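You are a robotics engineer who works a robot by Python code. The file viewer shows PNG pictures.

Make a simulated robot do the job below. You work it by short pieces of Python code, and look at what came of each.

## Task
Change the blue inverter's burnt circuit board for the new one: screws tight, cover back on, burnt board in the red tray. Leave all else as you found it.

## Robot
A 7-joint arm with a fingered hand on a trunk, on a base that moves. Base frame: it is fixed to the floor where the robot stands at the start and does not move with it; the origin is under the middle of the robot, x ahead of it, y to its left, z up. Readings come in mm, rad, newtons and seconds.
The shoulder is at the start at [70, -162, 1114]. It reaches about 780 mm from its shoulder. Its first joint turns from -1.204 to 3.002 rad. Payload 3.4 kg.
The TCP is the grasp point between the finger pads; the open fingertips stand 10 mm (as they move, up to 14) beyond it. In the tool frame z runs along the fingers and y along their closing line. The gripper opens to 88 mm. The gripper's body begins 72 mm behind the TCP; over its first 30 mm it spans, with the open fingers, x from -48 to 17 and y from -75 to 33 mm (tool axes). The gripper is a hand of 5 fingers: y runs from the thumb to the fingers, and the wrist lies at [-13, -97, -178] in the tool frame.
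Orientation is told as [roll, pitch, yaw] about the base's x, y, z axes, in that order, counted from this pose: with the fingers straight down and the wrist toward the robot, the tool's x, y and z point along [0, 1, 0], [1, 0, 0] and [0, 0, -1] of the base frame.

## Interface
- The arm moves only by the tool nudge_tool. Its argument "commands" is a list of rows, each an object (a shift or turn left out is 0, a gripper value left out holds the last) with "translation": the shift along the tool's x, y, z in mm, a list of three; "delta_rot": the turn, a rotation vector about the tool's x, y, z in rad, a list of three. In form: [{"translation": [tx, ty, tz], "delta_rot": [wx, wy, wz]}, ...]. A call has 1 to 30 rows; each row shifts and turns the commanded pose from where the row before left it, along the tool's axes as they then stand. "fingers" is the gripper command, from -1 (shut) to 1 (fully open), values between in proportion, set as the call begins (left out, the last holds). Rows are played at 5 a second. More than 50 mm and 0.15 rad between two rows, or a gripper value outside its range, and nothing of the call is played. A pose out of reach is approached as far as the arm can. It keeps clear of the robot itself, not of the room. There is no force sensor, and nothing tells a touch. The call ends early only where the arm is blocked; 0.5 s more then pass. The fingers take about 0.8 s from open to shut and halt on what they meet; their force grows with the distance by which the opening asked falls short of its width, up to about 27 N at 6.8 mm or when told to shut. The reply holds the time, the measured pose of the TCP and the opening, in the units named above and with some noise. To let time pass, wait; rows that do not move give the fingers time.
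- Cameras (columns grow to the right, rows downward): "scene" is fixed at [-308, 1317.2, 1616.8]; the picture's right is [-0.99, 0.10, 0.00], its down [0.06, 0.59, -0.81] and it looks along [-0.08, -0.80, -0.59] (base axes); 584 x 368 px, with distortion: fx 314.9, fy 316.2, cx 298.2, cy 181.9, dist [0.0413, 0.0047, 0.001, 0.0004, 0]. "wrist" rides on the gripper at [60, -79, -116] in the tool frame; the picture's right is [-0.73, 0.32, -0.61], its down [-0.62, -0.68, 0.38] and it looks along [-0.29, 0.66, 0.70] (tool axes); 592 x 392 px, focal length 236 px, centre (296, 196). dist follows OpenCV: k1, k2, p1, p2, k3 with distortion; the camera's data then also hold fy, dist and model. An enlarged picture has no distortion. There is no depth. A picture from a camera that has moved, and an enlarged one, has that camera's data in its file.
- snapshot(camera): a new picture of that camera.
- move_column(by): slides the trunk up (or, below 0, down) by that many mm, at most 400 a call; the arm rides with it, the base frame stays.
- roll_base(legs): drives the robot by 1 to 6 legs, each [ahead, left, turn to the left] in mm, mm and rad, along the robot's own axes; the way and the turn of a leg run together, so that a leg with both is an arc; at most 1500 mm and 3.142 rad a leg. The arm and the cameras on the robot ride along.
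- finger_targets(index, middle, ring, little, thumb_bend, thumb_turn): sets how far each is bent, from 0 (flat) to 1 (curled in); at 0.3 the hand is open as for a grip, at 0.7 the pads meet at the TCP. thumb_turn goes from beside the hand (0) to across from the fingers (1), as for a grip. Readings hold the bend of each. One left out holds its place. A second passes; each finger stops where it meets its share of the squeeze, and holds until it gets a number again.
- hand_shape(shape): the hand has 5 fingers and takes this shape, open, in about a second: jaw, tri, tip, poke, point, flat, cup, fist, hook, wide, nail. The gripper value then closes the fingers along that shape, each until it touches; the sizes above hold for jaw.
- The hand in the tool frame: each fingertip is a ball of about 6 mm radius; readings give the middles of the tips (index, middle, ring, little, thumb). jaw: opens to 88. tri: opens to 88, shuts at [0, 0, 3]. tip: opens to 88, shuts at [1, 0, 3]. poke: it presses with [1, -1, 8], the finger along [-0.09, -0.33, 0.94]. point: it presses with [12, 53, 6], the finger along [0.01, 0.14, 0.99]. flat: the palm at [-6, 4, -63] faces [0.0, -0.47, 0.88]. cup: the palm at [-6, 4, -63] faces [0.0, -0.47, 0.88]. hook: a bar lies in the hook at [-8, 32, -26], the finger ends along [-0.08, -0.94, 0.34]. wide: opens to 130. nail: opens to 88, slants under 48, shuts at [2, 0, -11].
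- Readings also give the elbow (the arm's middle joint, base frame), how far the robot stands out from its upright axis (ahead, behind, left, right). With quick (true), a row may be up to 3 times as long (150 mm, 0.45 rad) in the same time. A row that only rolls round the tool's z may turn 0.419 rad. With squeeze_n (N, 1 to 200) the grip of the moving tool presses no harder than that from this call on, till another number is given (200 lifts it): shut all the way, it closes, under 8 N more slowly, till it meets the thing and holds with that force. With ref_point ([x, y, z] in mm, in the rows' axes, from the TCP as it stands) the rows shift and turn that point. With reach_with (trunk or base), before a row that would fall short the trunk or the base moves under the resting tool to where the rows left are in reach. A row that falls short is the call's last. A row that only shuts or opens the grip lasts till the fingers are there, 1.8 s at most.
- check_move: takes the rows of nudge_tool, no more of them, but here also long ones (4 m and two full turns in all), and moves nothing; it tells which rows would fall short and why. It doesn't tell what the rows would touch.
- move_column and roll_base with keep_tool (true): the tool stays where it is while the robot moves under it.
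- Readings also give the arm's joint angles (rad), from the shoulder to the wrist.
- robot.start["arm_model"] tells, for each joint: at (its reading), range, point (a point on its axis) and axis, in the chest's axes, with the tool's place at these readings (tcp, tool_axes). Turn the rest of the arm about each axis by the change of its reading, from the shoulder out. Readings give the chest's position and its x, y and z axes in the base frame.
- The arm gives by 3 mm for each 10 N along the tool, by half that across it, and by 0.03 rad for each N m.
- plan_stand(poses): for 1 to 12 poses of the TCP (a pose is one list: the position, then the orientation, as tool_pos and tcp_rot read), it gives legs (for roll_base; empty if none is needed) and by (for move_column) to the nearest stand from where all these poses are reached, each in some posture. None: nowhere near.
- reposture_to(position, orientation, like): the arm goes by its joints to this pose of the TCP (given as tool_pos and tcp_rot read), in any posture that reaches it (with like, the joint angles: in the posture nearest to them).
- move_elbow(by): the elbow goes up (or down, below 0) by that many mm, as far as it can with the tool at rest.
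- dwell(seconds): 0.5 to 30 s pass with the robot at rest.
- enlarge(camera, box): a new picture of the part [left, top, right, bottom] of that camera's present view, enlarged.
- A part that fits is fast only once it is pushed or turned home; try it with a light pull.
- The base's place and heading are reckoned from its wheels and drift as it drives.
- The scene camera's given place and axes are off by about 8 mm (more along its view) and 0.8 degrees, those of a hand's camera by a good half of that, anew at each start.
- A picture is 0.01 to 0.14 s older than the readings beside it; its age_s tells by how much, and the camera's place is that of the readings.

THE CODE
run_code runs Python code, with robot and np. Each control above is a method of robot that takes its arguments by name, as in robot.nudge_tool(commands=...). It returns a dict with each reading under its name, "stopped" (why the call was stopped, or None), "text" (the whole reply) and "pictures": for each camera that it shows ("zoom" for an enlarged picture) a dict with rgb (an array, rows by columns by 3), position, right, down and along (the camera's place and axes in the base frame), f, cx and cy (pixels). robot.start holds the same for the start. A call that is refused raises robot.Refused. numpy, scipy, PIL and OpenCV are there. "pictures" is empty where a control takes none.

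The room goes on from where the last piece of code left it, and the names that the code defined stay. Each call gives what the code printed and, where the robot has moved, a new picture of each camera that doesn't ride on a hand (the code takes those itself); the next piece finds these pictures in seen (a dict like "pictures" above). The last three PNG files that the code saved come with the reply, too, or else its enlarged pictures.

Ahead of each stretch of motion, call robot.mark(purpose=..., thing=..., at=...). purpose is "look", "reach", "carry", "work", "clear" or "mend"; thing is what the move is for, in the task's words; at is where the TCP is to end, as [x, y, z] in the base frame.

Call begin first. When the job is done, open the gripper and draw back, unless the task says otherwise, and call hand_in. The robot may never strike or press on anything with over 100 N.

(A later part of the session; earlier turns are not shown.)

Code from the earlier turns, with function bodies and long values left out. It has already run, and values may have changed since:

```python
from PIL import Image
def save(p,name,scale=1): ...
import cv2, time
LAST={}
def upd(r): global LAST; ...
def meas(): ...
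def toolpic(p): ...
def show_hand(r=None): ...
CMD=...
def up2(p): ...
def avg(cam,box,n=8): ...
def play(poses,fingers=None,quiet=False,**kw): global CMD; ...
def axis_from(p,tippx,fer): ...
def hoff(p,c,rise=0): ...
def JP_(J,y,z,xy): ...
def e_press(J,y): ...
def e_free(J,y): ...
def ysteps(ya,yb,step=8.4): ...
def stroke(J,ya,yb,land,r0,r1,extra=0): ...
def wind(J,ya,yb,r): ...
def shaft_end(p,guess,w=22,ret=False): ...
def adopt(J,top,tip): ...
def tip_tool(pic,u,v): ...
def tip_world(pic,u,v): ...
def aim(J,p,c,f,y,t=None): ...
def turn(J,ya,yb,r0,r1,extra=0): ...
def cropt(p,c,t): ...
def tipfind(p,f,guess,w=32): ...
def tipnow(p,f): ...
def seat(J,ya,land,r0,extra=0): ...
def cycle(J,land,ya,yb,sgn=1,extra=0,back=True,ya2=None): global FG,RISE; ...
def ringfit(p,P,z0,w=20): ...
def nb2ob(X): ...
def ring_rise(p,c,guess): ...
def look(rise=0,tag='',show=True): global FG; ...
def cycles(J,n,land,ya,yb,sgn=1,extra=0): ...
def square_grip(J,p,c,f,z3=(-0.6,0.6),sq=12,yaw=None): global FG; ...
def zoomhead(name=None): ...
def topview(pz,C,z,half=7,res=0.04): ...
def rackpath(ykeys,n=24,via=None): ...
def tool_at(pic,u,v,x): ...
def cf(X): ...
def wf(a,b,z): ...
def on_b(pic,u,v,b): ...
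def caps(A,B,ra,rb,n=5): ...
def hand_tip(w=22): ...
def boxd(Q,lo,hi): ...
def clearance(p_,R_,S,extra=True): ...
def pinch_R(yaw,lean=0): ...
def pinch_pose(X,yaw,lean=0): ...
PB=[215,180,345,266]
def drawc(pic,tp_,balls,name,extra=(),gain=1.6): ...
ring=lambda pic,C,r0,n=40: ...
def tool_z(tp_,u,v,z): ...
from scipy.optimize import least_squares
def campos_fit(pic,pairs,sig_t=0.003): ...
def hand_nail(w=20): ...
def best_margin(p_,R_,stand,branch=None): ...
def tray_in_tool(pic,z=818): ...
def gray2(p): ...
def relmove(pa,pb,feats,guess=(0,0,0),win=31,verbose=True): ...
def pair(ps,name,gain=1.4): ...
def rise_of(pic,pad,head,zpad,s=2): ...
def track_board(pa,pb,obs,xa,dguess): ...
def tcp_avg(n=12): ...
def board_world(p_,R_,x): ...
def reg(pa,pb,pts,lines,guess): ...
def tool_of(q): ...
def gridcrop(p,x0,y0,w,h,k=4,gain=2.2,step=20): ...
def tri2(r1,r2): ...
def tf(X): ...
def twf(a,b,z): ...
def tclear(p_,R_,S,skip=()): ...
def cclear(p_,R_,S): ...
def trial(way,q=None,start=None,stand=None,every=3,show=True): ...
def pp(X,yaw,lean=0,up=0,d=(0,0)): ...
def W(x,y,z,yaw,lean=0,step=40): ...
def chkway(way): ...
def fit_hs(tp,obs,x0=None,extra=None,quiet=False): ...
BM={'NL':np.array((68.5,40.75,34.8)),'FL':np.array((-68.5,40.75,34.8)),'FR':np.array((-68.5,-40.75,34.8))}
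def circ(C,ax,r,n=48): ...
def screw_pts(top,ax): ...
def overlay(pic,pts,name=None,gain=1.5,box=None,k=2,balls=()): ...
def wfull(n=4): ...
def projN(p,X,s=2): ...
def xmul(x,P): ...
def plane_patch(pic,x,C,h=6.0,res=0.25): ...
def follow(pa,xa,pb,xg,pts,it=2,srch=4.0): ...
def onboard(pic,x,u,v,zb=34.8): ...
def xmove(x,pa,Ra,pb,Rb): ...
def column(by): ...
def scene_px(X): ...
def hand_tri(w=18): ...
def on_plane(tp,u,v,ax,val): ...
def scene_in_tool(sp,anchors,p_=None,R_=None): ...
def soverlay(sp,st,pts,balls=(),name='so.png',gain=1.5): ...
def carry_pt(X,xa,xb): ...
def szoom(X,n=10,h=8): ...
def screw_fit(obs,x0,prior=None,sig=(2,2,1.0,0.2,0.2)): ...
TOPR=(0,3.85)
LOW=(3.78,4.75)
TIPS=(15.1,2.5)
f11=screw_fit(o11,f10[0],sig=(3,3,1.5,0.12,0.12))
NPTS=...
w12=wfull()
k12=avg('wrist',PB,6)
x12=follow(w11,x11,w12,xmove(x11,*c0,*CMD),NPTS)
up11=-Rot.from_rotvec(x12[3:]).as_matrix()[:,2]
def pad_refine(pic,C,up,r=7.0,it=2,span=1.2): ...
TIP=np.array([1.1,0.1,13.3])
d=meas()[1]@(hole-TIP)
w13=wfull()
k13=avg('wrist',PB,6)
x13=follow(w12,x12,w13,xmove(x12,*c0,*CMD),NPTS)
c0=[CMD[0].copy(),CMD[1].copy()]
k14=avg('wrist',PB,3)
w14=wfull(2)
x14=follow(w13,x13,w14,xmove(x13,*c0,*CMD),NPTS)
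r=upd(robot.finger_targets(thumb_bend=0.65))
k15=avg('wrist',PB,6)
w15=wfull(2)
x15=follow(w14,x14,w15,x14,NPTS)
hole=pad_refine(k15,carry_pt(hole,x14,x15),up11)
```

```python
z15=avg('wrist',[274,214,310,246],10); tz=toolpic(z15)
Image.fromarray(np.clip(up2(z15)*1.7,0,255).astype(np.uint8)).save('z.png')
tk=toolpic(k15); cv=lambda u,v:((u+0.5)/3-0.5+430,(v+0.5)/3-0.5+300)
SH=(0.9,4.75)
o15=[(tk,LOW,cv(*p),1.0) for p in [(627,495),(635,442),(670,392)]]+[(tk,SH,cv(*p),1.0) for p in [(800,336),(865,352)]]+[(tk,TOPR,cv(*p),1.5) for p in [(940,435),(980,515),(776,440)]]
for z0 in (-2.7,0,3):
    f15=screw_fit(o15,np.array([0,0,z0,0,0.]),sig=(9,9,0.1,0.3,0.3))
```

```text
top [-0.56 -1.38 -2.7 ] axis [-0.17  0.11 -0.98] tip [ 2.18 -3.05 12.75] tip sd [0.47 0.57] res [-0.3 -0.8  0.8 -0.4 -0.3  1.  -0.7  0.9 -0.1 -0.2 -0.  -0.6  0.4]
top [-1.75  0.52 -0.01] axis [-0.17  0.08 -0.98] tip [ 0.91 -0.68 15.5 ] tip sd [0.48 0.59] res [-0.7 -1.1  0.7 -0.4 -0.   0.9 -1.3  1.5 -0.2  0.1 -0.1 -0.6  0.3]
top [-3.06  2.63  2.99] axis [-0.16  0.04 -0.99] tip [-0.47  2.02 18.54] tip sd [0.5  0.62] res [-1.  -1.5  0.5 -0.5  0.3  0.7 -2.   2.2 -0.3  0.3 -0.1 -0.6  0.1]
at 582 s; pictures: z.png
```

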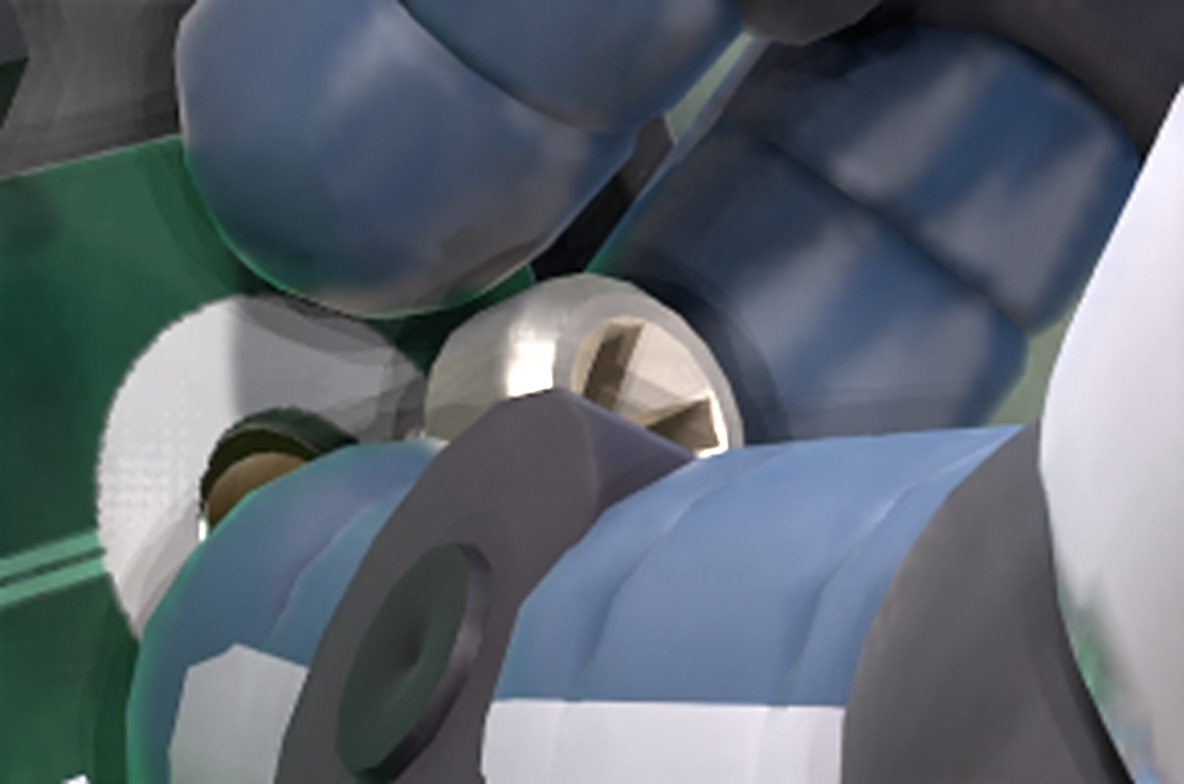

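```python
r=upd(robot.finger_targets(thumb_bend=0.605)); show_hand(); print(r['tool_pos'],r['time_s'])
k16=avg('wrist',PB,6); w16=wfull(2); x16=follow(w15,x15,w16,x15,NPTS); hole=pad_refine(k16,carry_pt(hole,x15,x16),up11)
z16=avg('wrist',[268,216,310,250],10); Image.fromarray(np.clip(up2(z16)*1.7,0,255).astype(np.uint8)).save('z.png')
```

```text
bend [0.7, 0.69, 0.97, 0.98, 0.62, 1.0] tips [[7.1, 5.7, 2.8], [-7.0, 7.5, 4.6], [-21.8, -5.5, -48.5], [-29.8, -6.8, -55.2], [-1.4, -16.7, 3.0]] w 8.8
[591.1, -79.1, 839.4] 582.9
follow: n 11 rms 0.15 x [ 13.31 -78.67 -22.68] [  0.58   0.55 -50.18]
pad [ 0.94 -0.06 13.18] n 26 dr 0.02 rms 0.12
at 583 s; pictures: scene, z.png
```

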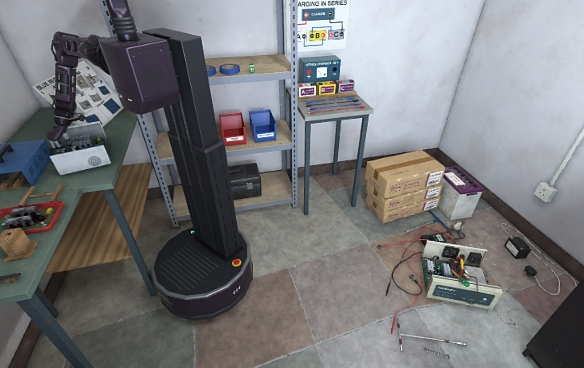

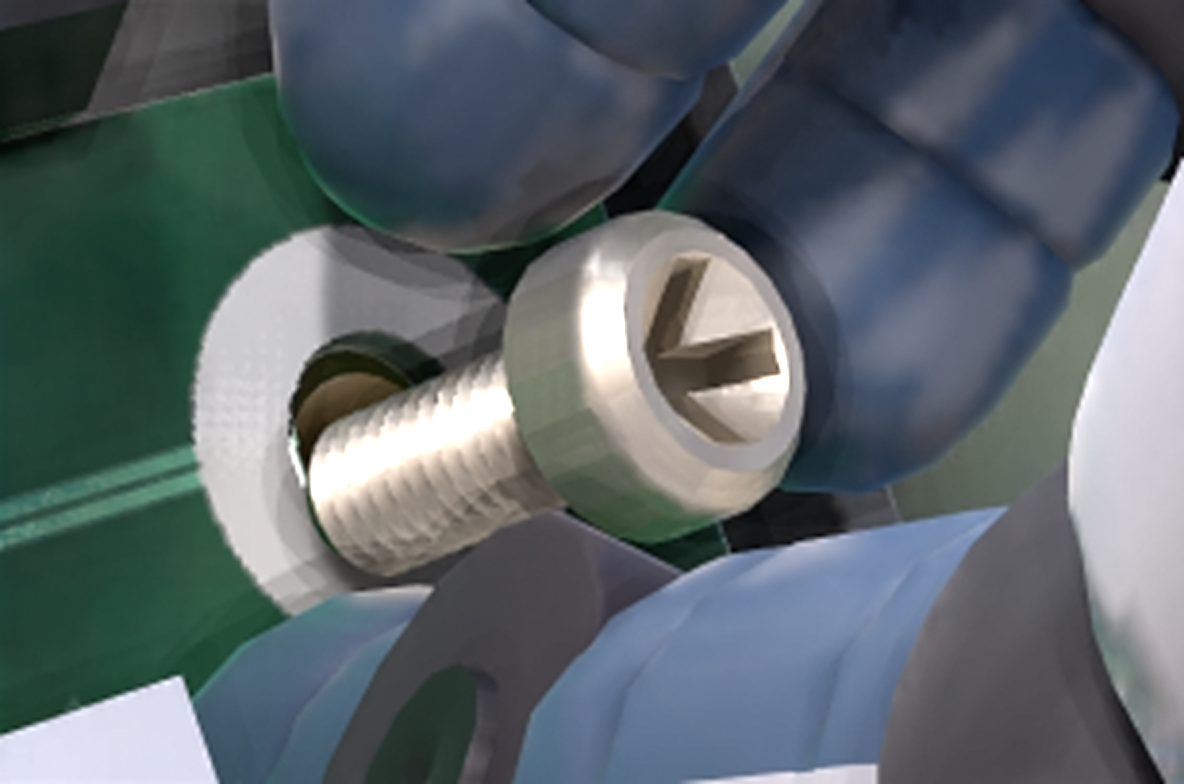

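```python
tz=toolpic(z16)
o16=[(tz,LOW,p,2.0) for p in [(504,340),(515,285),(512,405),(560,500),(640,541)]]+[(tz,SH,p,2.0) for p in [(655,211),(735,522)]]+[(tz,TOPR,p,2.0) for p in [(628,290),(690,228),(803,385),(745,470),(655,405)]]+[(tz,'shank',p,2.0) for p in [(490,354),(340,423),(405,572),(540,517)]]+[(tz,TIPS,p,2.0) for p in [(310,485),(330,545),(380,575)]]
for z0 in (-2.8,-2,-1):
    f16=screw_fit(o16,np.array([-0.5,-1.4,z0,-0.15,0.1]),sig=(9,9,0.02,0.5,0.5))
f16=screw_fit(o16,np.array([-0.5,-1.4,-2,-0.15,0.1]),sig=(9,9,3,0.5,0.5))
overlay(z16,np.vstack([screw_pts(*f16[1:]),circ(hole,up11,7),circ(hole,up11,3.25)]),'o.png',k=1,gain=1.4)
```

```text
top [-0.49 -0.93 -2.79] axis [-0.1   0.11 -0.99] tip [ 1.13 -2.65 12.81] tip sd [0.05 0.06] res [-1.3 -1.2 -1.5 -2.5  2.5  5.1 -1.   2.9  3.6  4.8  5.2  4.1 -0.1 -1.5 -0.6 -0.4  1.7  0.8  1.8  0.   0.1  0.3  0.1  0. ]
top [-0.85 -0.39 -2.  ] axis [-0.11  0.11 -0.99] tip [ 0.81 -2.17 13.6 ] tip sd [0.05 0.06] res [-1.4 -1.4 -1.6 -2.7  2.2  4.4 -1.4  2.9  3.   3.7  4.9  4.2  0.2 -1.2 -0.4 -0.1  1.5  0.7  1.6 -0.   0.1  0.2  0.1  0. ]
top [-1.    0.13 -1.01] axis [-0.2   0.3  -0.93] tip [ 2.19 -4.65 13.69] tip sd [0.05 0.06] res [  0.    3.7  -3.3  -4.5   4.1  -1.7  -3.7   0.7  -2.2 -10.6   1.8  -4.1   0.5   1.6  -4.6  -1.4   5.6  11.5 -11.7  -0.1   0.2  -0.3  -0.1   0.5]
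top [-2.09  1.47  0.76] axis [-0.11  0.13 -0.99] tip [-0.3  -0.53 16.32] tip sd [0.2  0.29] res [-1.9 -2.  -2.2 -3.3  1.1  2.1 -2.9  3.2  0.7  0.2  3.9  4.3  1.  -0.3  0.4  0.7  1.1  0.3  1.2 -0.2  0.3  0.9  0.1  0.1]
at 583 s; pictures: o.png
```

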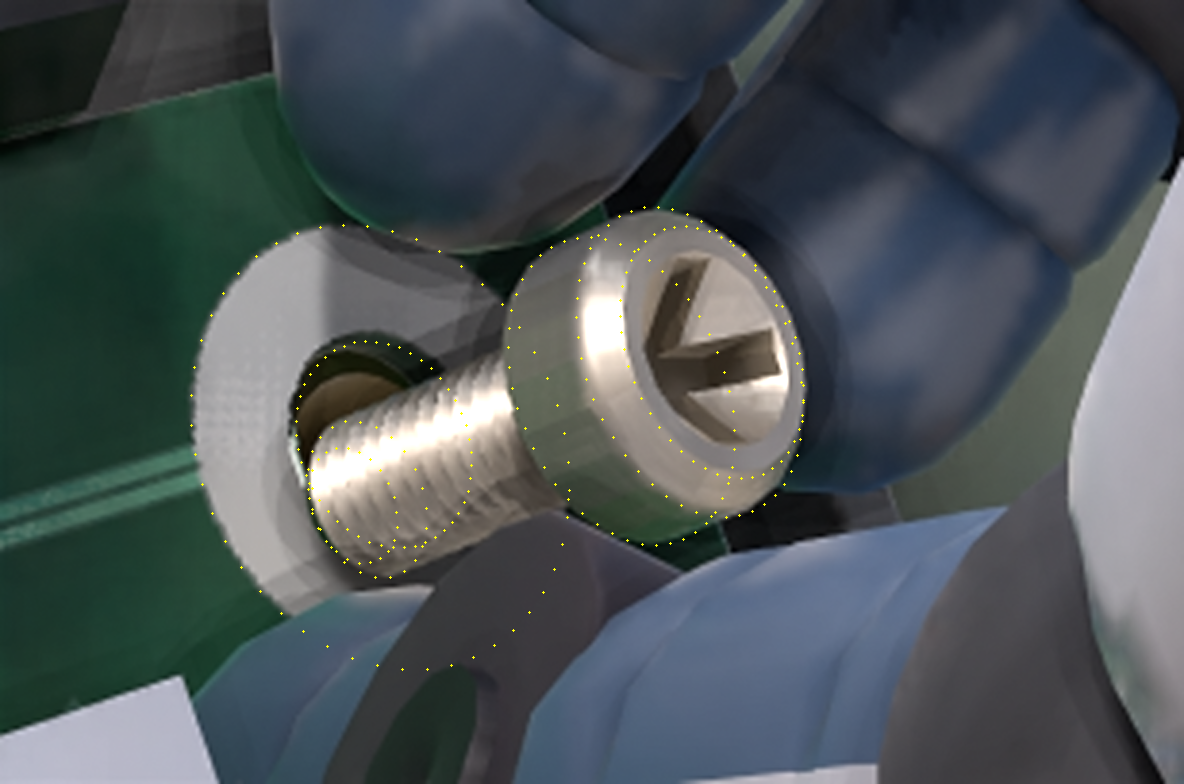

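```python
r=upd(robot.finger_targets(thumb_bend=0.70)); show_hand()
k17=avg('wrist',PB,2)
c0=[CMD[0].copy(),CMD[1].copy()]; ey=CMD[1][:,1]
r=play([(CMD[0]+ey*1.9,CMD[1]),(CMD[0]+ey*1.9,CMD[1]),(CMD[0]+ey*1.9+[0,0,-1.3],CMD[1])]); show_hand()
k18=avg('wrist',PB,3); w18=wfull(2); x18=follow(w16,x16,w18,xmove(x16,*c0,*CMD),NPTS); hole=pad_refine(k18,carry_pt(hole,x16,x18),up11)
im=np.hstack([overlay(k,np.vstack([circ(hole,up11,7),circ(hole,up11,3.4)]) if k is k18 else np.zeros((0,3)),None,box=(500,330,800,650),k=2,gain=2.2) for k in (k17,k18)]); Image.fromarray(im).save('o.png')
```

```text
bend [0.7, 0.69, 0.97, 0.98, 0.64, 1.0] tips [[7.1, 5.7, 2.8], [-7.0, 7.5, 4.6], [-21.8, -5.5, -48.5], [-29.8, -6.8, -55.2], [-1.5, -17.2, 3.0]] w 8.9
t 584.6 pos [591.2, -77.0, 838.0] err [ 2.05 -0.7  -7.43] [ 0.4  -0.34  0.68] w 8.9 q [1.002, 1.627, -2.217, 1.496, 0.738, 0.403, 0.553] h 1274.3
 bend [0.7, 0.69, 0.97, 0.98, 0.64, 1.0] tips [[7.1, 5.7, 2.8], [-7.0, 7.5, 4.6], [-21.8, -5.5, -48.5], [-29.8, -6.8, -55.2], [-1.5, -17.2, 3.0]] w 8.9
follow: n 12 rms 1.26 x [ 12.75 -81.03 -23.74] [  0.65   0.53 -50.22]
pad [ 0.43 -2.42 12.19] n 34 dr -0.01 rms 0.12
at 585 s; pictures: scene, o.png
```

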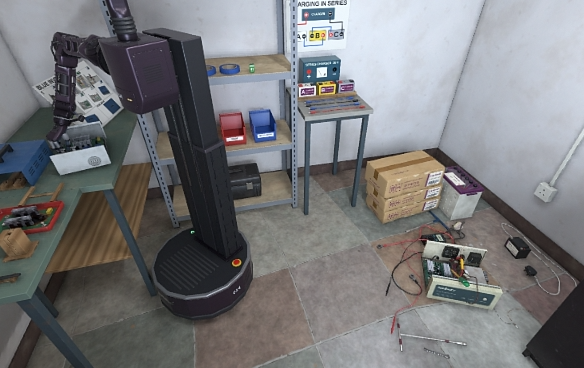

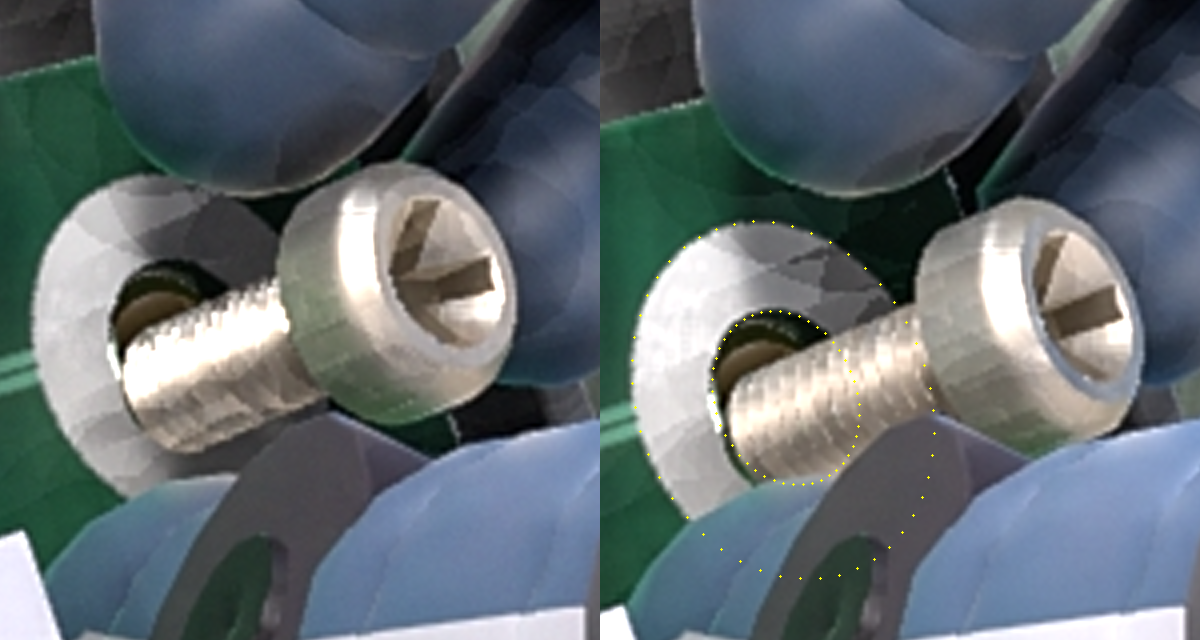

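```python
z18=avg('wrist',[268,218,313,254],10); tz=toolpic(z18); Image.fromarray(np.clip(up2(z18)*1.7,0,255).astype(np.uint8)).save('z.png')
tk=toolpic(k18); cv=lambda u,v:((u-600+0.5)/2-0.5+500,(v+0.5)/2-0.5+330)
TOPR=(0,3.7)
o18=[(tk,LOW,cv(*p),1.0) for p in [(915,290),(925,250),(930,355),(975,420),(1040,455)]]+[(tk,SH,cv(*p),1.0) for p in [(1040,198),(1115,432)]]+[(tk,TOPR,cv(*p),1.0) for p in [(1021,265),(1060,216),(1143,345),(1110,400),(1042,345)]]+[(tk,'shank',cv(*p),1.0) for p in [(905,307),(755,373),(850,461)]]+[(tk,TIPS,cv(*p),1.0) for p in [(728,412),(745,460)]]
for z0 in (-3.5,-2.5,-1.5):
    f18=screw_fit(o18,np.array([-2,-2.4,z0,-0.2,0.2]),sig=(9,9,0.02,0.5,0.5))
print(hole,LAST['text'])
```

```text
top [-1.91 -1.5  -3.49] axis [-0.18  0.22 -0.96] tip [ 0.97 -4.89 11.65] tip sd [0.08 0.1 ] res [-1.8  0.3 -0.3  3.5  3.6  4.8  0.8  1.2  5.   1.8  1.   0.4 -1.8 -3.  -5.4  0.2  1.8  0.   0.1  0.3  0.   0. ]
top [-2.37 -0.83 -2.5 ] axis [-0.19  0.22 -0.96] tip [ 0.58 -4.3  12.61] tip sd [0.08 0.1 ] res [-2.1  0.1 -0.6  3.3  3.1  4.   0.2  1.3  4.2  0.8  0.8  0.5 -1.6 -2.8 -5.1  0.   1.6 -0.   0.2  0.2  0.   0.1]
top [-2.56 -0.45 -1.51] axis [-0.3   0.38 -0.88] tip [ 2.1  -6.47 12.31] tip sd [0.09 0.1 ] res [ -2.5   2.7  -3.4   1.9   1.1  -5.   -3.2  -1.8  -2.2 -11.    0.6  -4.6  -1.9  -2.9  -5.6   3.5   6.3  -0.1   0.2  -0.3  -0.3   0.5]
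[ 0.43 -2.42 12.19] time_s: 584.6
tool_pos: [591.2, -77.0, 838.0]
tcp_rot: [-0.002, -0.009, 1.094]
width: 8.9
shape: fingers
bend: [0.7, 0.69, 0.97, 0.98, 0.64, 1.0]
fingertips: [[7.1, 5.7, 2.8], [-7.0, 7.5, 4.6], [-21.8, -5.5, -48.5], [-29.8, -6.8, -55.2], [-1.5, -17.2, 3.0]]
joint angles: [1.002, 1.627, -2.217, 1.496, 0.738, 0.403, 0.553]
elbow: [450.9, -188.7, 1257.4]
joints allow a turn about the tool's z of: [0.175, -4.538]
trunk travel left (down, up): [-760.0, 180.0]
robot x, y, heading: [64.1, 90.1, 0.804]
stands out: [286.0, 261.0, 261.0, 589.0]
chest position: [69.8, 89.3, 1274.3]
chest axes: [[0.6954, 0.7186, 0.0004], [-0.7186, 0.6954, 0.0027], [0.0017, -0.0022, 1.0]]
at 585 s; pictures: z.png
```

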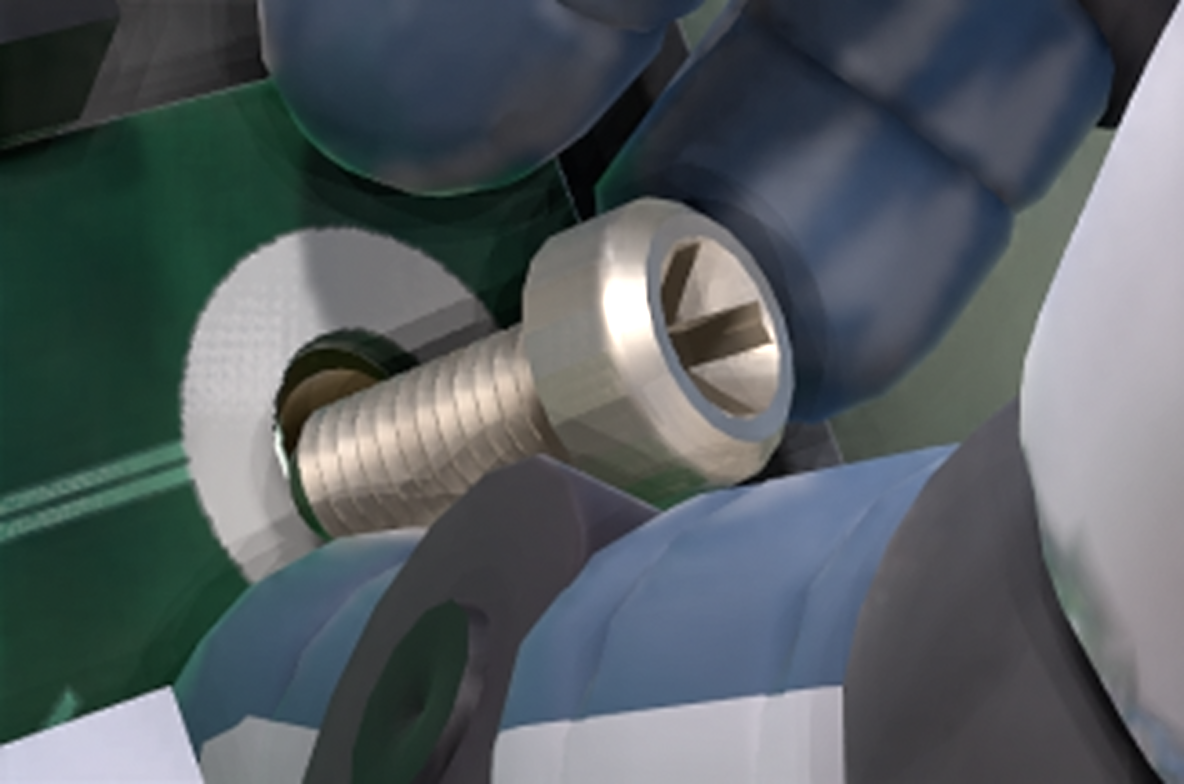

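```python
r=play([(CMD[0],CMD[1])],squeeze_n=7)
r=upd(robot.finger_targets(thumb_bend=0.69)); show_hand(); print(r['tool_pos'],r['time_s'])
k19=avg('wrist',PB,3); w19=wfull(2); x19=follow(w18,x18,w19,x18,NPTS); hole=pad_refine(k19,carry_pt(hole,x18,x19),up11)
overlay(k19,np.vstack([circ(hole,up11,7),circ(hole,up11,3.4)]),'o.png',box=(430,300,850,680),k=3,gain=2.2)
```

```text
t 585.3 pos [590.9, -76.8, 837.5] err [ 1.75 -0.5  -7.93] [ 0.4  -0.34  0.68] w 3.5 q [1.002, 1.625, -2.218, 1.496, 0.744, 0.405, 0.548] h 1274.3
 bend [0.7, 0.68, 0.97, 0.98, 0.68, 1.0] tips [[7.1, 5.7, 2.8], [-7.0, 7.5, 4.6], [-21.8, -5.5, -48.5], [-29.8, -6.8, -55.2], [0.6, -7.1, 2.4]] w 0.2
[590.9, -76.9, 837.5] 586.2
follow: n 10 rms 0.13 x [ 12.48 -81.01 -24.22] [  0.66   0.52 -50.21]
pad [ 0.04 -2.4  11.71] n 29 dr 0.01 rms 0.45
at 586 s; pictures: scene, o.png
```

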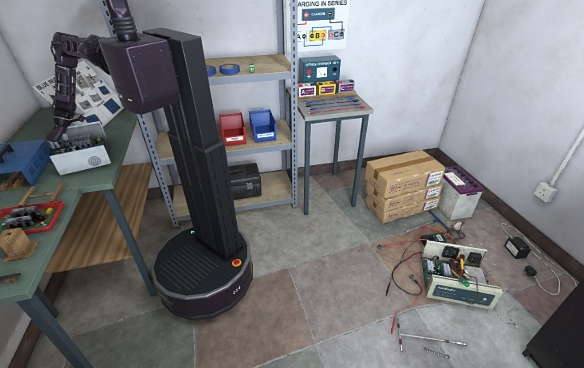

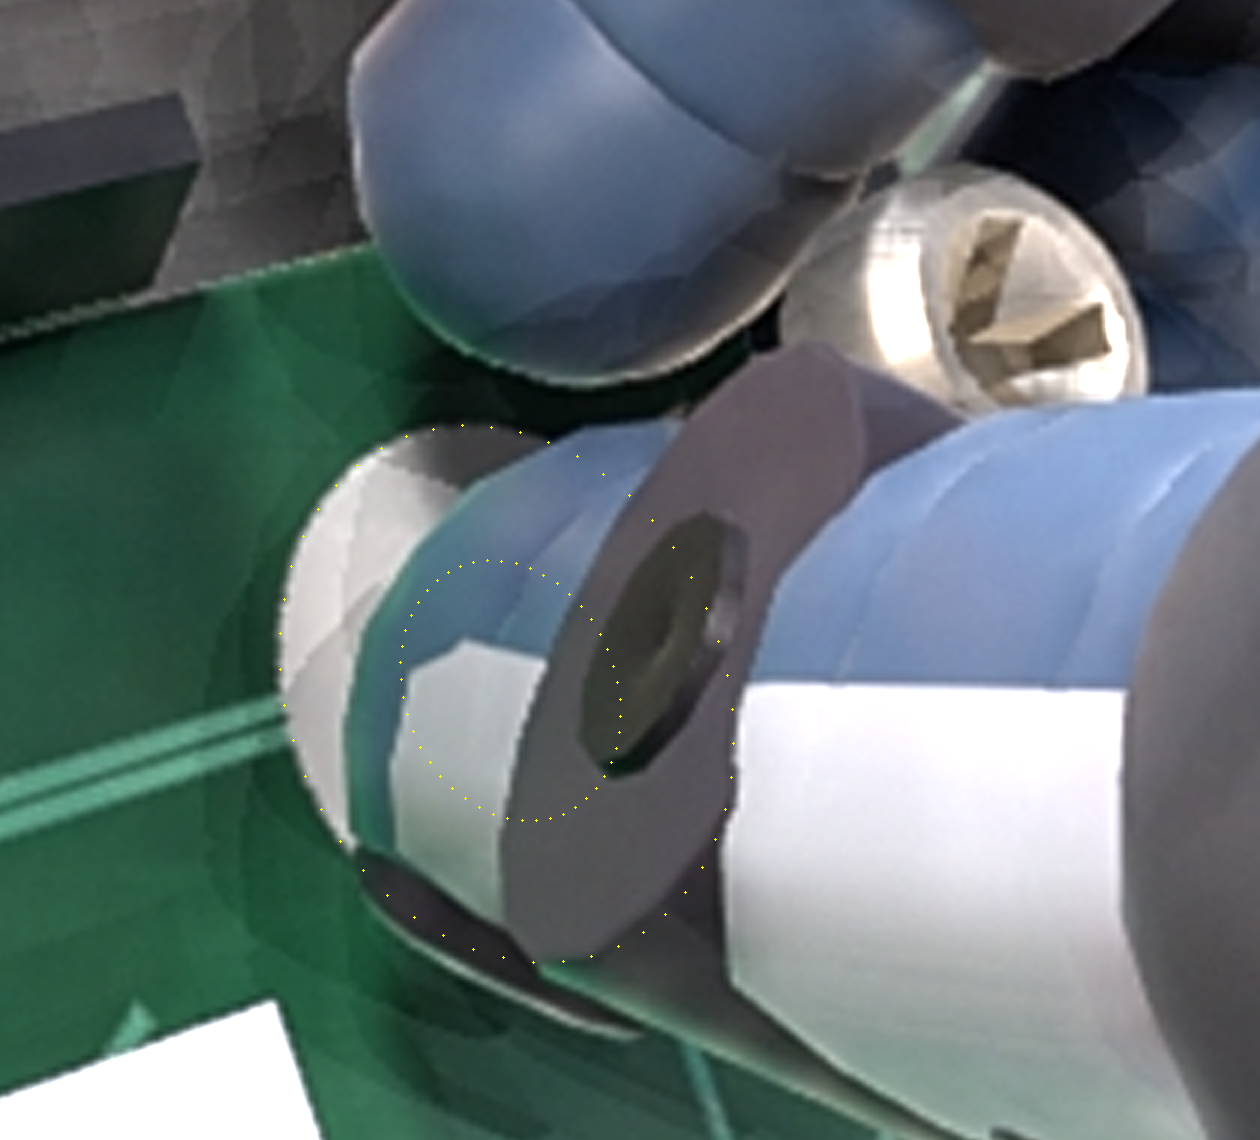

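```python
z19=avg('wrist',[278,208,314,240],10); tz=toolpic(z19); Image.fromarray(np.clip(up2(z19)*1.6,0,255).astype(np.uint8)).save('z.png')
tk=toolpic(k19); cv=lambda u,v:((u+0.5)/3-0.5+430,(v+0.5)/3-0.5+300)
o19=[(tk,LOW,cv(*p),1.0) for p in [(780,330),(790,270),(830,220)]]+[(tk,SH,cv(*p),1.0) for p in [(965,163),(1040,185)]]+[(tk,TOPR,cv(*p),1.0) for p in [(1110,255),(1148,365),(922,275),(945,370),(950,200)]]+[(tk,'shank',cv(*p),1.5) for p in [(672,412)]]
for z0 in (-7,-6,-5,-4):
    f19=screw_fit(o19,np.array([0,1.5,z0,-0.05,0.1]),sig=(9,9,0.02,0.5,0.5)); top,ax=f19[1:]
    for B in ([8.3,4.9,3.3],[-6.3,6.7,3.0],[0.8,-7.0,2.2]):
        e=np.array(B)-top; a_=-e@ax; rad=np.linalg.norm(e+a_*ax); print('    ball: to under-edge %.1f to shank %.1f'%(np.hypot(rad-4.75,a_-3.78),rad-2.5),end='')
    print()
```

```text
top [-0.36  2.83 -7.  ] axis [-0.03  0.12 -0.99] tip [0.11 0.99 8.66] tip sd [0.15 0.19] res [-1.4 -0.9  0.4  1.4 -0.6 -1.   0.1  0.7  0.6 -0.1  0.2 -0.   0.1 -0.   0.   0. ]
    ball: to under-edge 7.7 to shank 6.5    ball: to under-edge 6.4 to shank 5.5    ball: to under-edge 7.7 to shank 6.2
top [-0.82  3.63 -6.  ] axis [-0.03  0.11 -0.99] tip [-0.42  1.85  9.67] tip sd [0.15 0.19] res [-1.7 -1.2  0.3  1.5 -0.5 -1.1 -0.3  0.9  0.6  0.1  0.1 -0.1  0.2 -0.   0.   0. ]
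    ball: to under-edge 7.1 to shank 6.7    ball: to under-edge 5.2 to shank 4.5    ball: to under-edge 7.5 to shank 7.2
top [-1.28  4.42 -5.  ] axis [-0.02  0.11 -0.99] tip [-0.95  2.72 10.68] tip sd [0.15 0.2 ] res [-2.1 -1.5  0.2  1.5 -0.5 -1.1 -0.7  1.1  0.7  0.2  0.1 -0.1  0.3 -0.   0.1  0. ]
    ball: to under-edge 6.6 to shank 7.0    ball: to under-edge 4.0 to shank 3.6    ball: to under-edge 7.6 to shank 8.2
top [-1.74  5.2  -4.  ] axis [-0.02  0.1  -0.99] tip [-1.48  3.59 11.69] tip sd [0.15 0.2 ] res [-2.5 -1.8  0.1  1.5 -0.4 -1.2 -1.1  1.3  0.7  0.4  0.1 -0.2  0.4 -0.   0.1  0. ]
    ball: to under-edge 6.4 to shank 7.4    ball: to under-edge 3.0 to shank 2.7    ball: to under-edge 7.9 to shank 9.3
at 587 s; pictures: z.png
```

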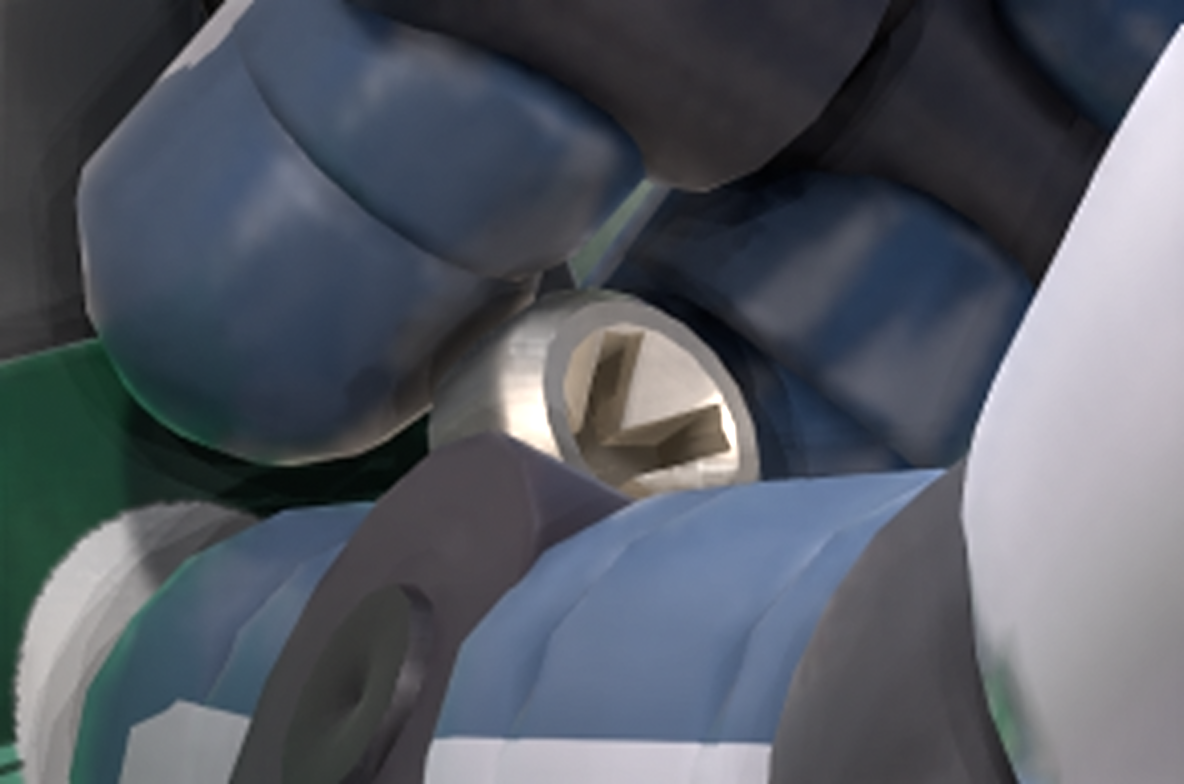

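```python
AIM=np.array([0.55,0.6,0])
c0=[CMD[0].copy(),CMD[1].copy()]; e=hole-AIM; e[2]=0; d=CMD[1]@e
r=play([(CMD[0]+d*0.6+[0,0,0.4],CMD[1]),(CMD[0]+d+[0,0,0.4],CMD[1])]); show_hand()
k20=avg('wrist',PB,3); w20=wfull(3); x20=follow(w19,x19,w20,xmove(x19,*c0,*CMD),NPTS); hole=carry_pt(hole,x19,x20); print(hole, carry_pt(pad_refine(k16,xmul(x16,BM['FL'][None])[0],up11),x16,x20))
overlay(k20,np.vstack([circ(hole,up11,7),circ(hole,up11,3.4)]),'o.png',box=(430,300,850,680),k=3,gain=2.2)
```

```text
t 588.1 pos [590.4, -80.1, 838.3] err [ 2.2  -0.91 -7.53] [ 0.4  -0.34  0.68] w 0.2 q [0.997, 1.628, -2.222, 1.492, 0.747, 0.414, 0.545] h 1274.3
 bend [0.7, 0.68, 0.97, 0.98, 0.68, 1.0] tips [[7.1, 5.7, 2.8], [-7.0, 7.5, 4.6], [-21.8, -5.5, -48.5], [-29.8, -6.8, -55.2], [0.6, -7.1, 2.4]] w 0.2
follow: n 11 rms 0.53 x [ 13.12 -77.8  -23.98] [  0.56   0.43 -50.2 ]
pad [ 0.95 -0.05 13.18] n 26 dr 0.02 rms 0.14
[ 0.64  0.89 11.77] [ 0.72  0.87 11.77]
at 588 s; pictures: scene, o.png
```

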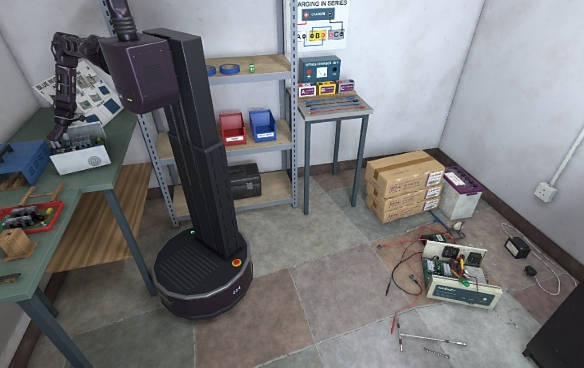

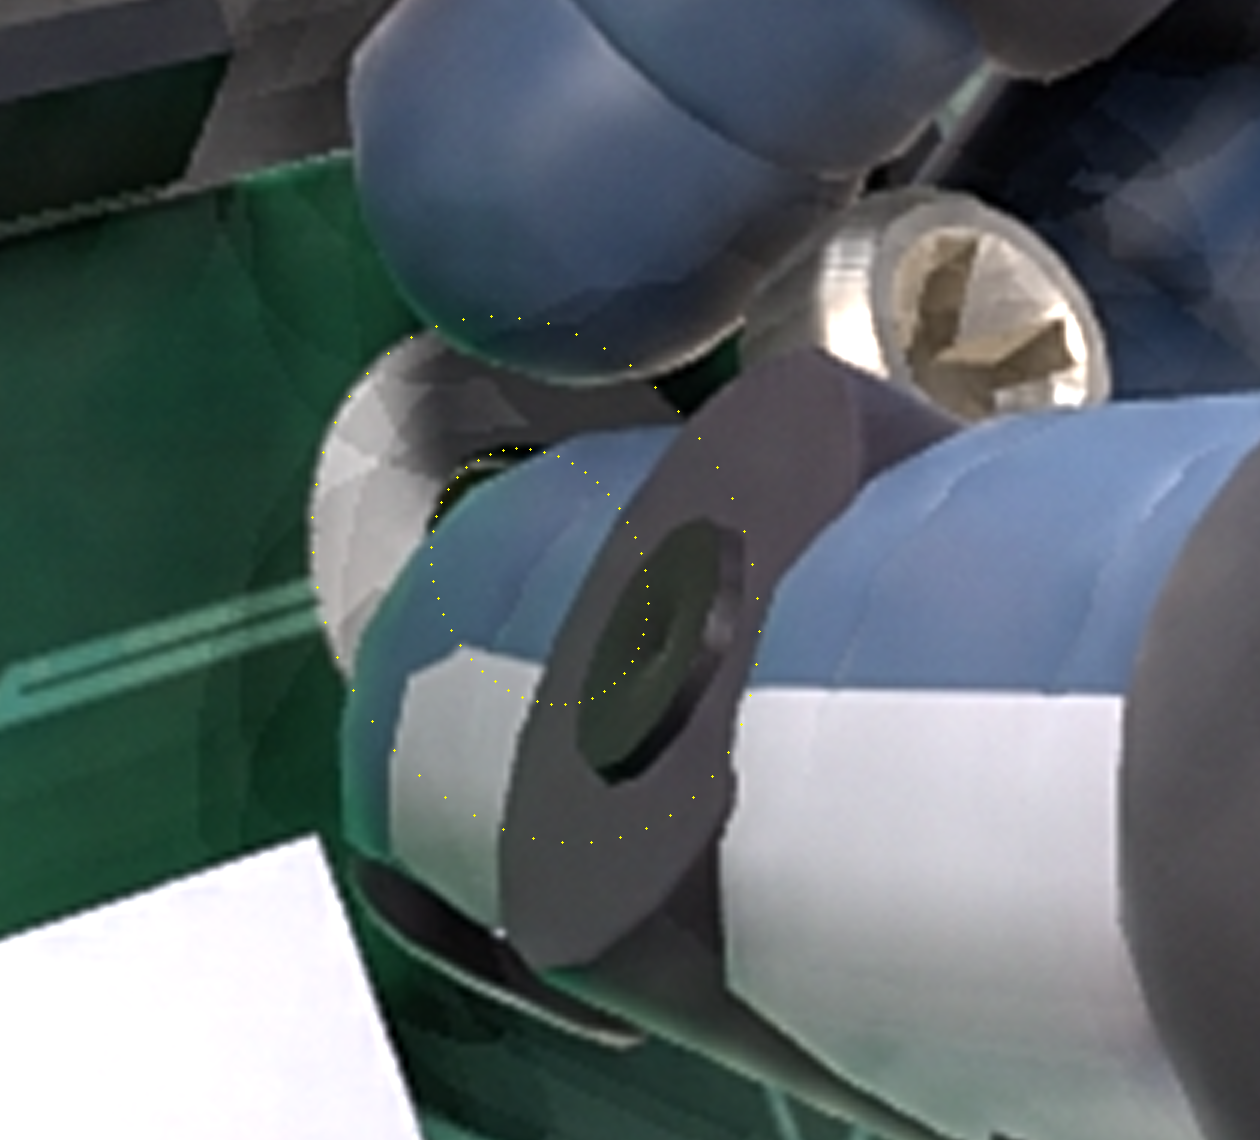

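```python
tk=toolpic(k20)
o20=[(tk,LOW,cv(*p),1.0) for p in [(741,348),(750,300)]]+[(tk,SH,cv(*p),1.0) for p in [(915,187),(990,207)]]+[(tk,TOPR,cv(*p),1.0) for p in [(1072,285),(1110,390),(873,290),(895,375),(900,220)]]
for z0 in (-7,-6,-5):
    f20=screw_fit(o20,np.array([0,1.5,z0,-0.05,0.1]),sig=(9,9,0.02,0.3,0.3)); top,ax=f20[1:]
    for B in ([8.3,4.9,3.3],[-6.3,6.7,3.0],[0.8,-7.2,2.2]):
        e=np.array(B)-top; a_=-e@ax; rad=np.linalg.norm(e+a_*ax); print('    ball: to under-edge %.1f to shank %.1f'%(np.hypot(rad-4.75,a_-3.78),rad-2.5),end='')
    print()
```

```text
top [ 0.48  1.63 -7.  ] axis [ 0.03  0.17 -0.98] tip [-0.03 -1.08  8.54] tip sd [0.29 0.25] res [ 0.1  0.5  0.9 -0.7 -0.1  0.8  0.   0.1 -0.5  0.1  0.   0.   0.3  0.2]
    ball: to under-edge 7.3 to shank 7.0    ball: to under-edge 7.1 to shank 6.8    ball: to under-edge 7.2 to shank 4.7
top [ 0.03  2.41 -6.  ] axis [ 0.04  0.17 -0.98] tip [-0.57 -0.24  9.54] tip sd [0.29 0.25] res [-0.3  0.2  0.9 -0.7 -0.2  0.4  0.2  0.1 -0.3  0.   0.1  0.   0.3  0.2]
    ball: to under-edge 6.6 to shank 7.0    ball: to under-edge 5.8 to shank 5.8    ball: to under-edge 6.8 to shank 5.7
top [-0.42  3.19 -5.  ] axis [ 0.04  0.16 -0.99] tip [-1.11  0.6  10.55] tip sd [0.3  0.25] res [-0.7 -0.2  0.9 -0.6 -0.2  0.   0.4  0.2 -0.2 -0.   0.2 -0.   0.3  0.2]
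    ball: to under-edge 6.1 to shank 7.1    ball: to under-edge 4.6 to shank 4.8    ball: to under-edge 6.7 to shank 6.7
at 588 s; pictures: none, as the robot has not moved
```

```python
AIM=np.array([-0.4,-0.2,0])
c0=[CMD[0].copy(),CMD[1].copy()]; e=hole-AIM; e[2]=0; d=CMD[1]@e
r=play([(CMD[0]+d,CMD[1])]); show_hand()
k21=avg('wrist',PB,3); w21=wfull(3); x21=follow(w20,x20,w21,xmove(x20,*c0,*CMD),NPTS); hole=carry_pt(hole,x20,x21); print(hole)
overlay(k21,np.vstack([circ(hole,up11,7),circ(hole,up11,3.4),screw_pts(np.array([0.03,2.41,-6]),np.array([0.04,0.17,-0.985]))]),'o.png',box=(430,300,850,680),k=3,gain=2.2)
```

```text
t 588.6 pos [589.5, -78.7, 838.7] err [ 1.72 -0.96 -7.13] [ 0.4  -0.34  0.68] w 0.2 q [0.998, 1.63, -2.22, 1.497, 0.744, 0.408, 0.545] h 1274.3
 bend [0.7, 0.68, 0.97, 0.98, 0.68, 1.0] tips [[7.1, 5.7, 2.8], [-7.0, 7.5, 4.6], [-21.8, -5.5, -48.5], [-29.8, -6.8, -55.2], [0.6, -7.1, 2.4]] w 0.2
follow: n 13 rms 0.89 x [ 12.39 -78.63 -23.61] [  0.56   0.42 -50.23]
[-0.05  0.07 12.13]
at 589 s; pictures: scene, o.png
```

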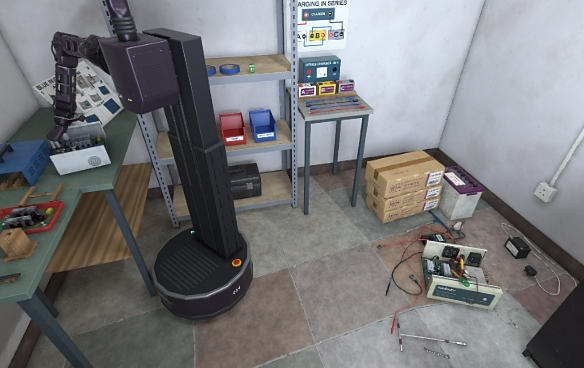

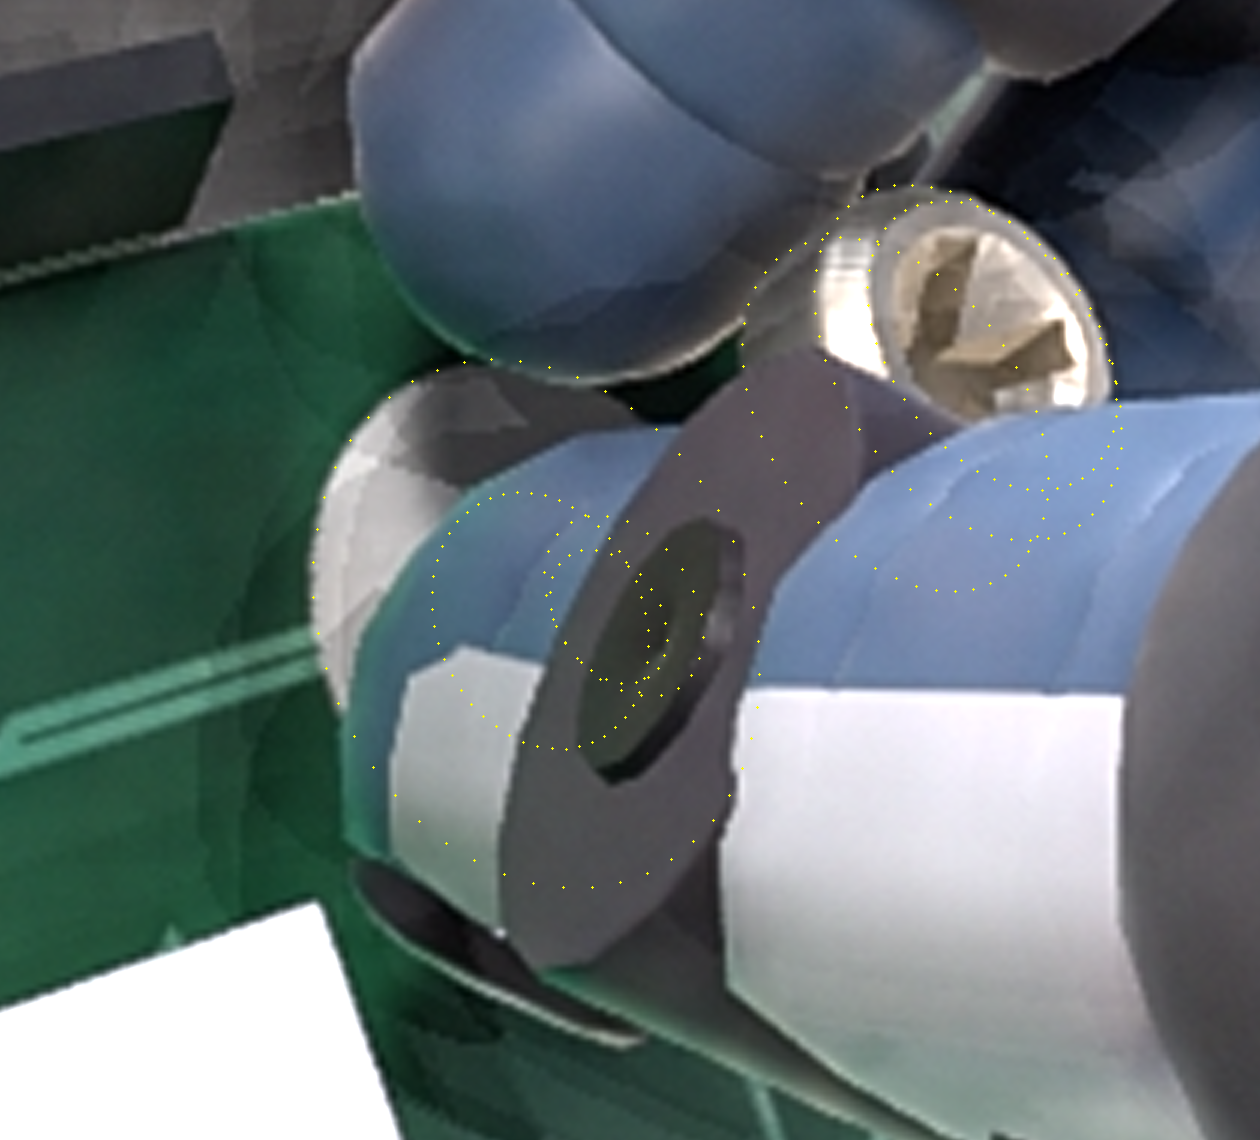

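```python
robot.mark(purpose='carry',thing='screw',at=[float(v) for v in meas()[0]])
r=upd(robot.finger_targets(index=0.663,middle=0.652,thumb_bend=0.647)); show_hand(); print(r['tool_pos'],r['time_s'])
k22=avg('wrist',PB,4)
overlay(k22,np.vstack([circ(hole,up11,7),circ(hole,up11,3.4),circ(hole+up11*7,up11,3.7)]),'o.png',box=(430,300,850,680),k=3,gain=2.2)
```

```text
bend [0.67, 0.65, 0.97, 0.98, 0.64, 1.0] tips [[5.4, 9.4, 2.9], [-8.8, 10.4, 3.9], [-21.8, -5.5, -48.5], [-29.8, -6.8, -55.2], [-0.4, -12.3, 2.2]] w 7.7
[589.9, -78.3, 838.0] 589.6
at 590 s; pictures: scene, o.png
```

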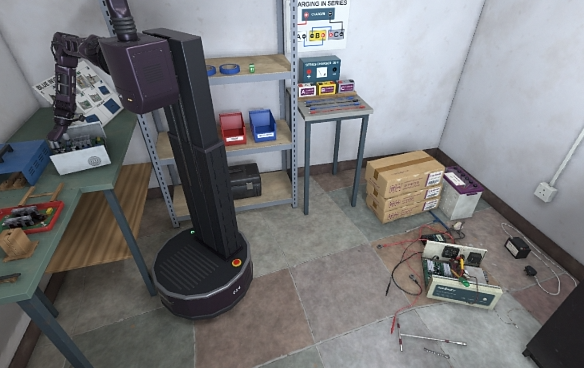

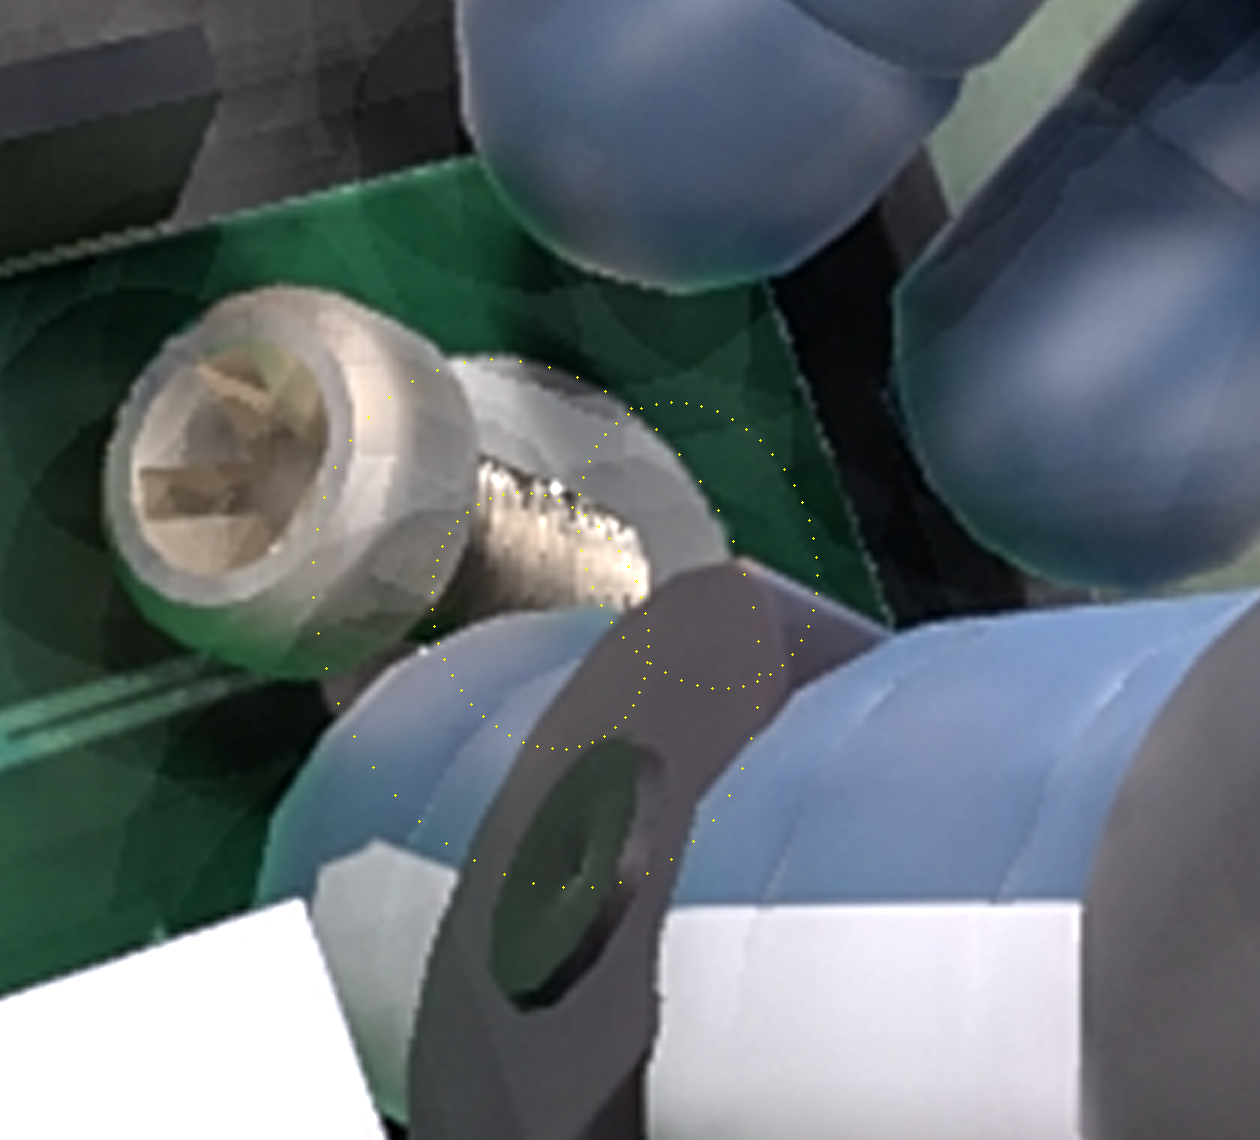

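```python
z22=avg('wrist',[256,214,308,252],10); tz=toolpic(z22); Image.fromarray(np.clip(up2(z22)*1.7,0,255).astype(np.uint8)).save('z.png')
w22=wfull(3); x22=follow(w21,x21,w22,x21,NPTS); hole=carry_pt(hole,x21,x22); print(hole)
save(w22,'w.png',2)
```

```text
follow: n 10 rms 0.13 x [ 12.89 -79.02 -24.12] [  0.57   0.45 -50.21]
[ 0.44 -0.34 11.66]
at 590 s; pictures: z.png, w.png
```

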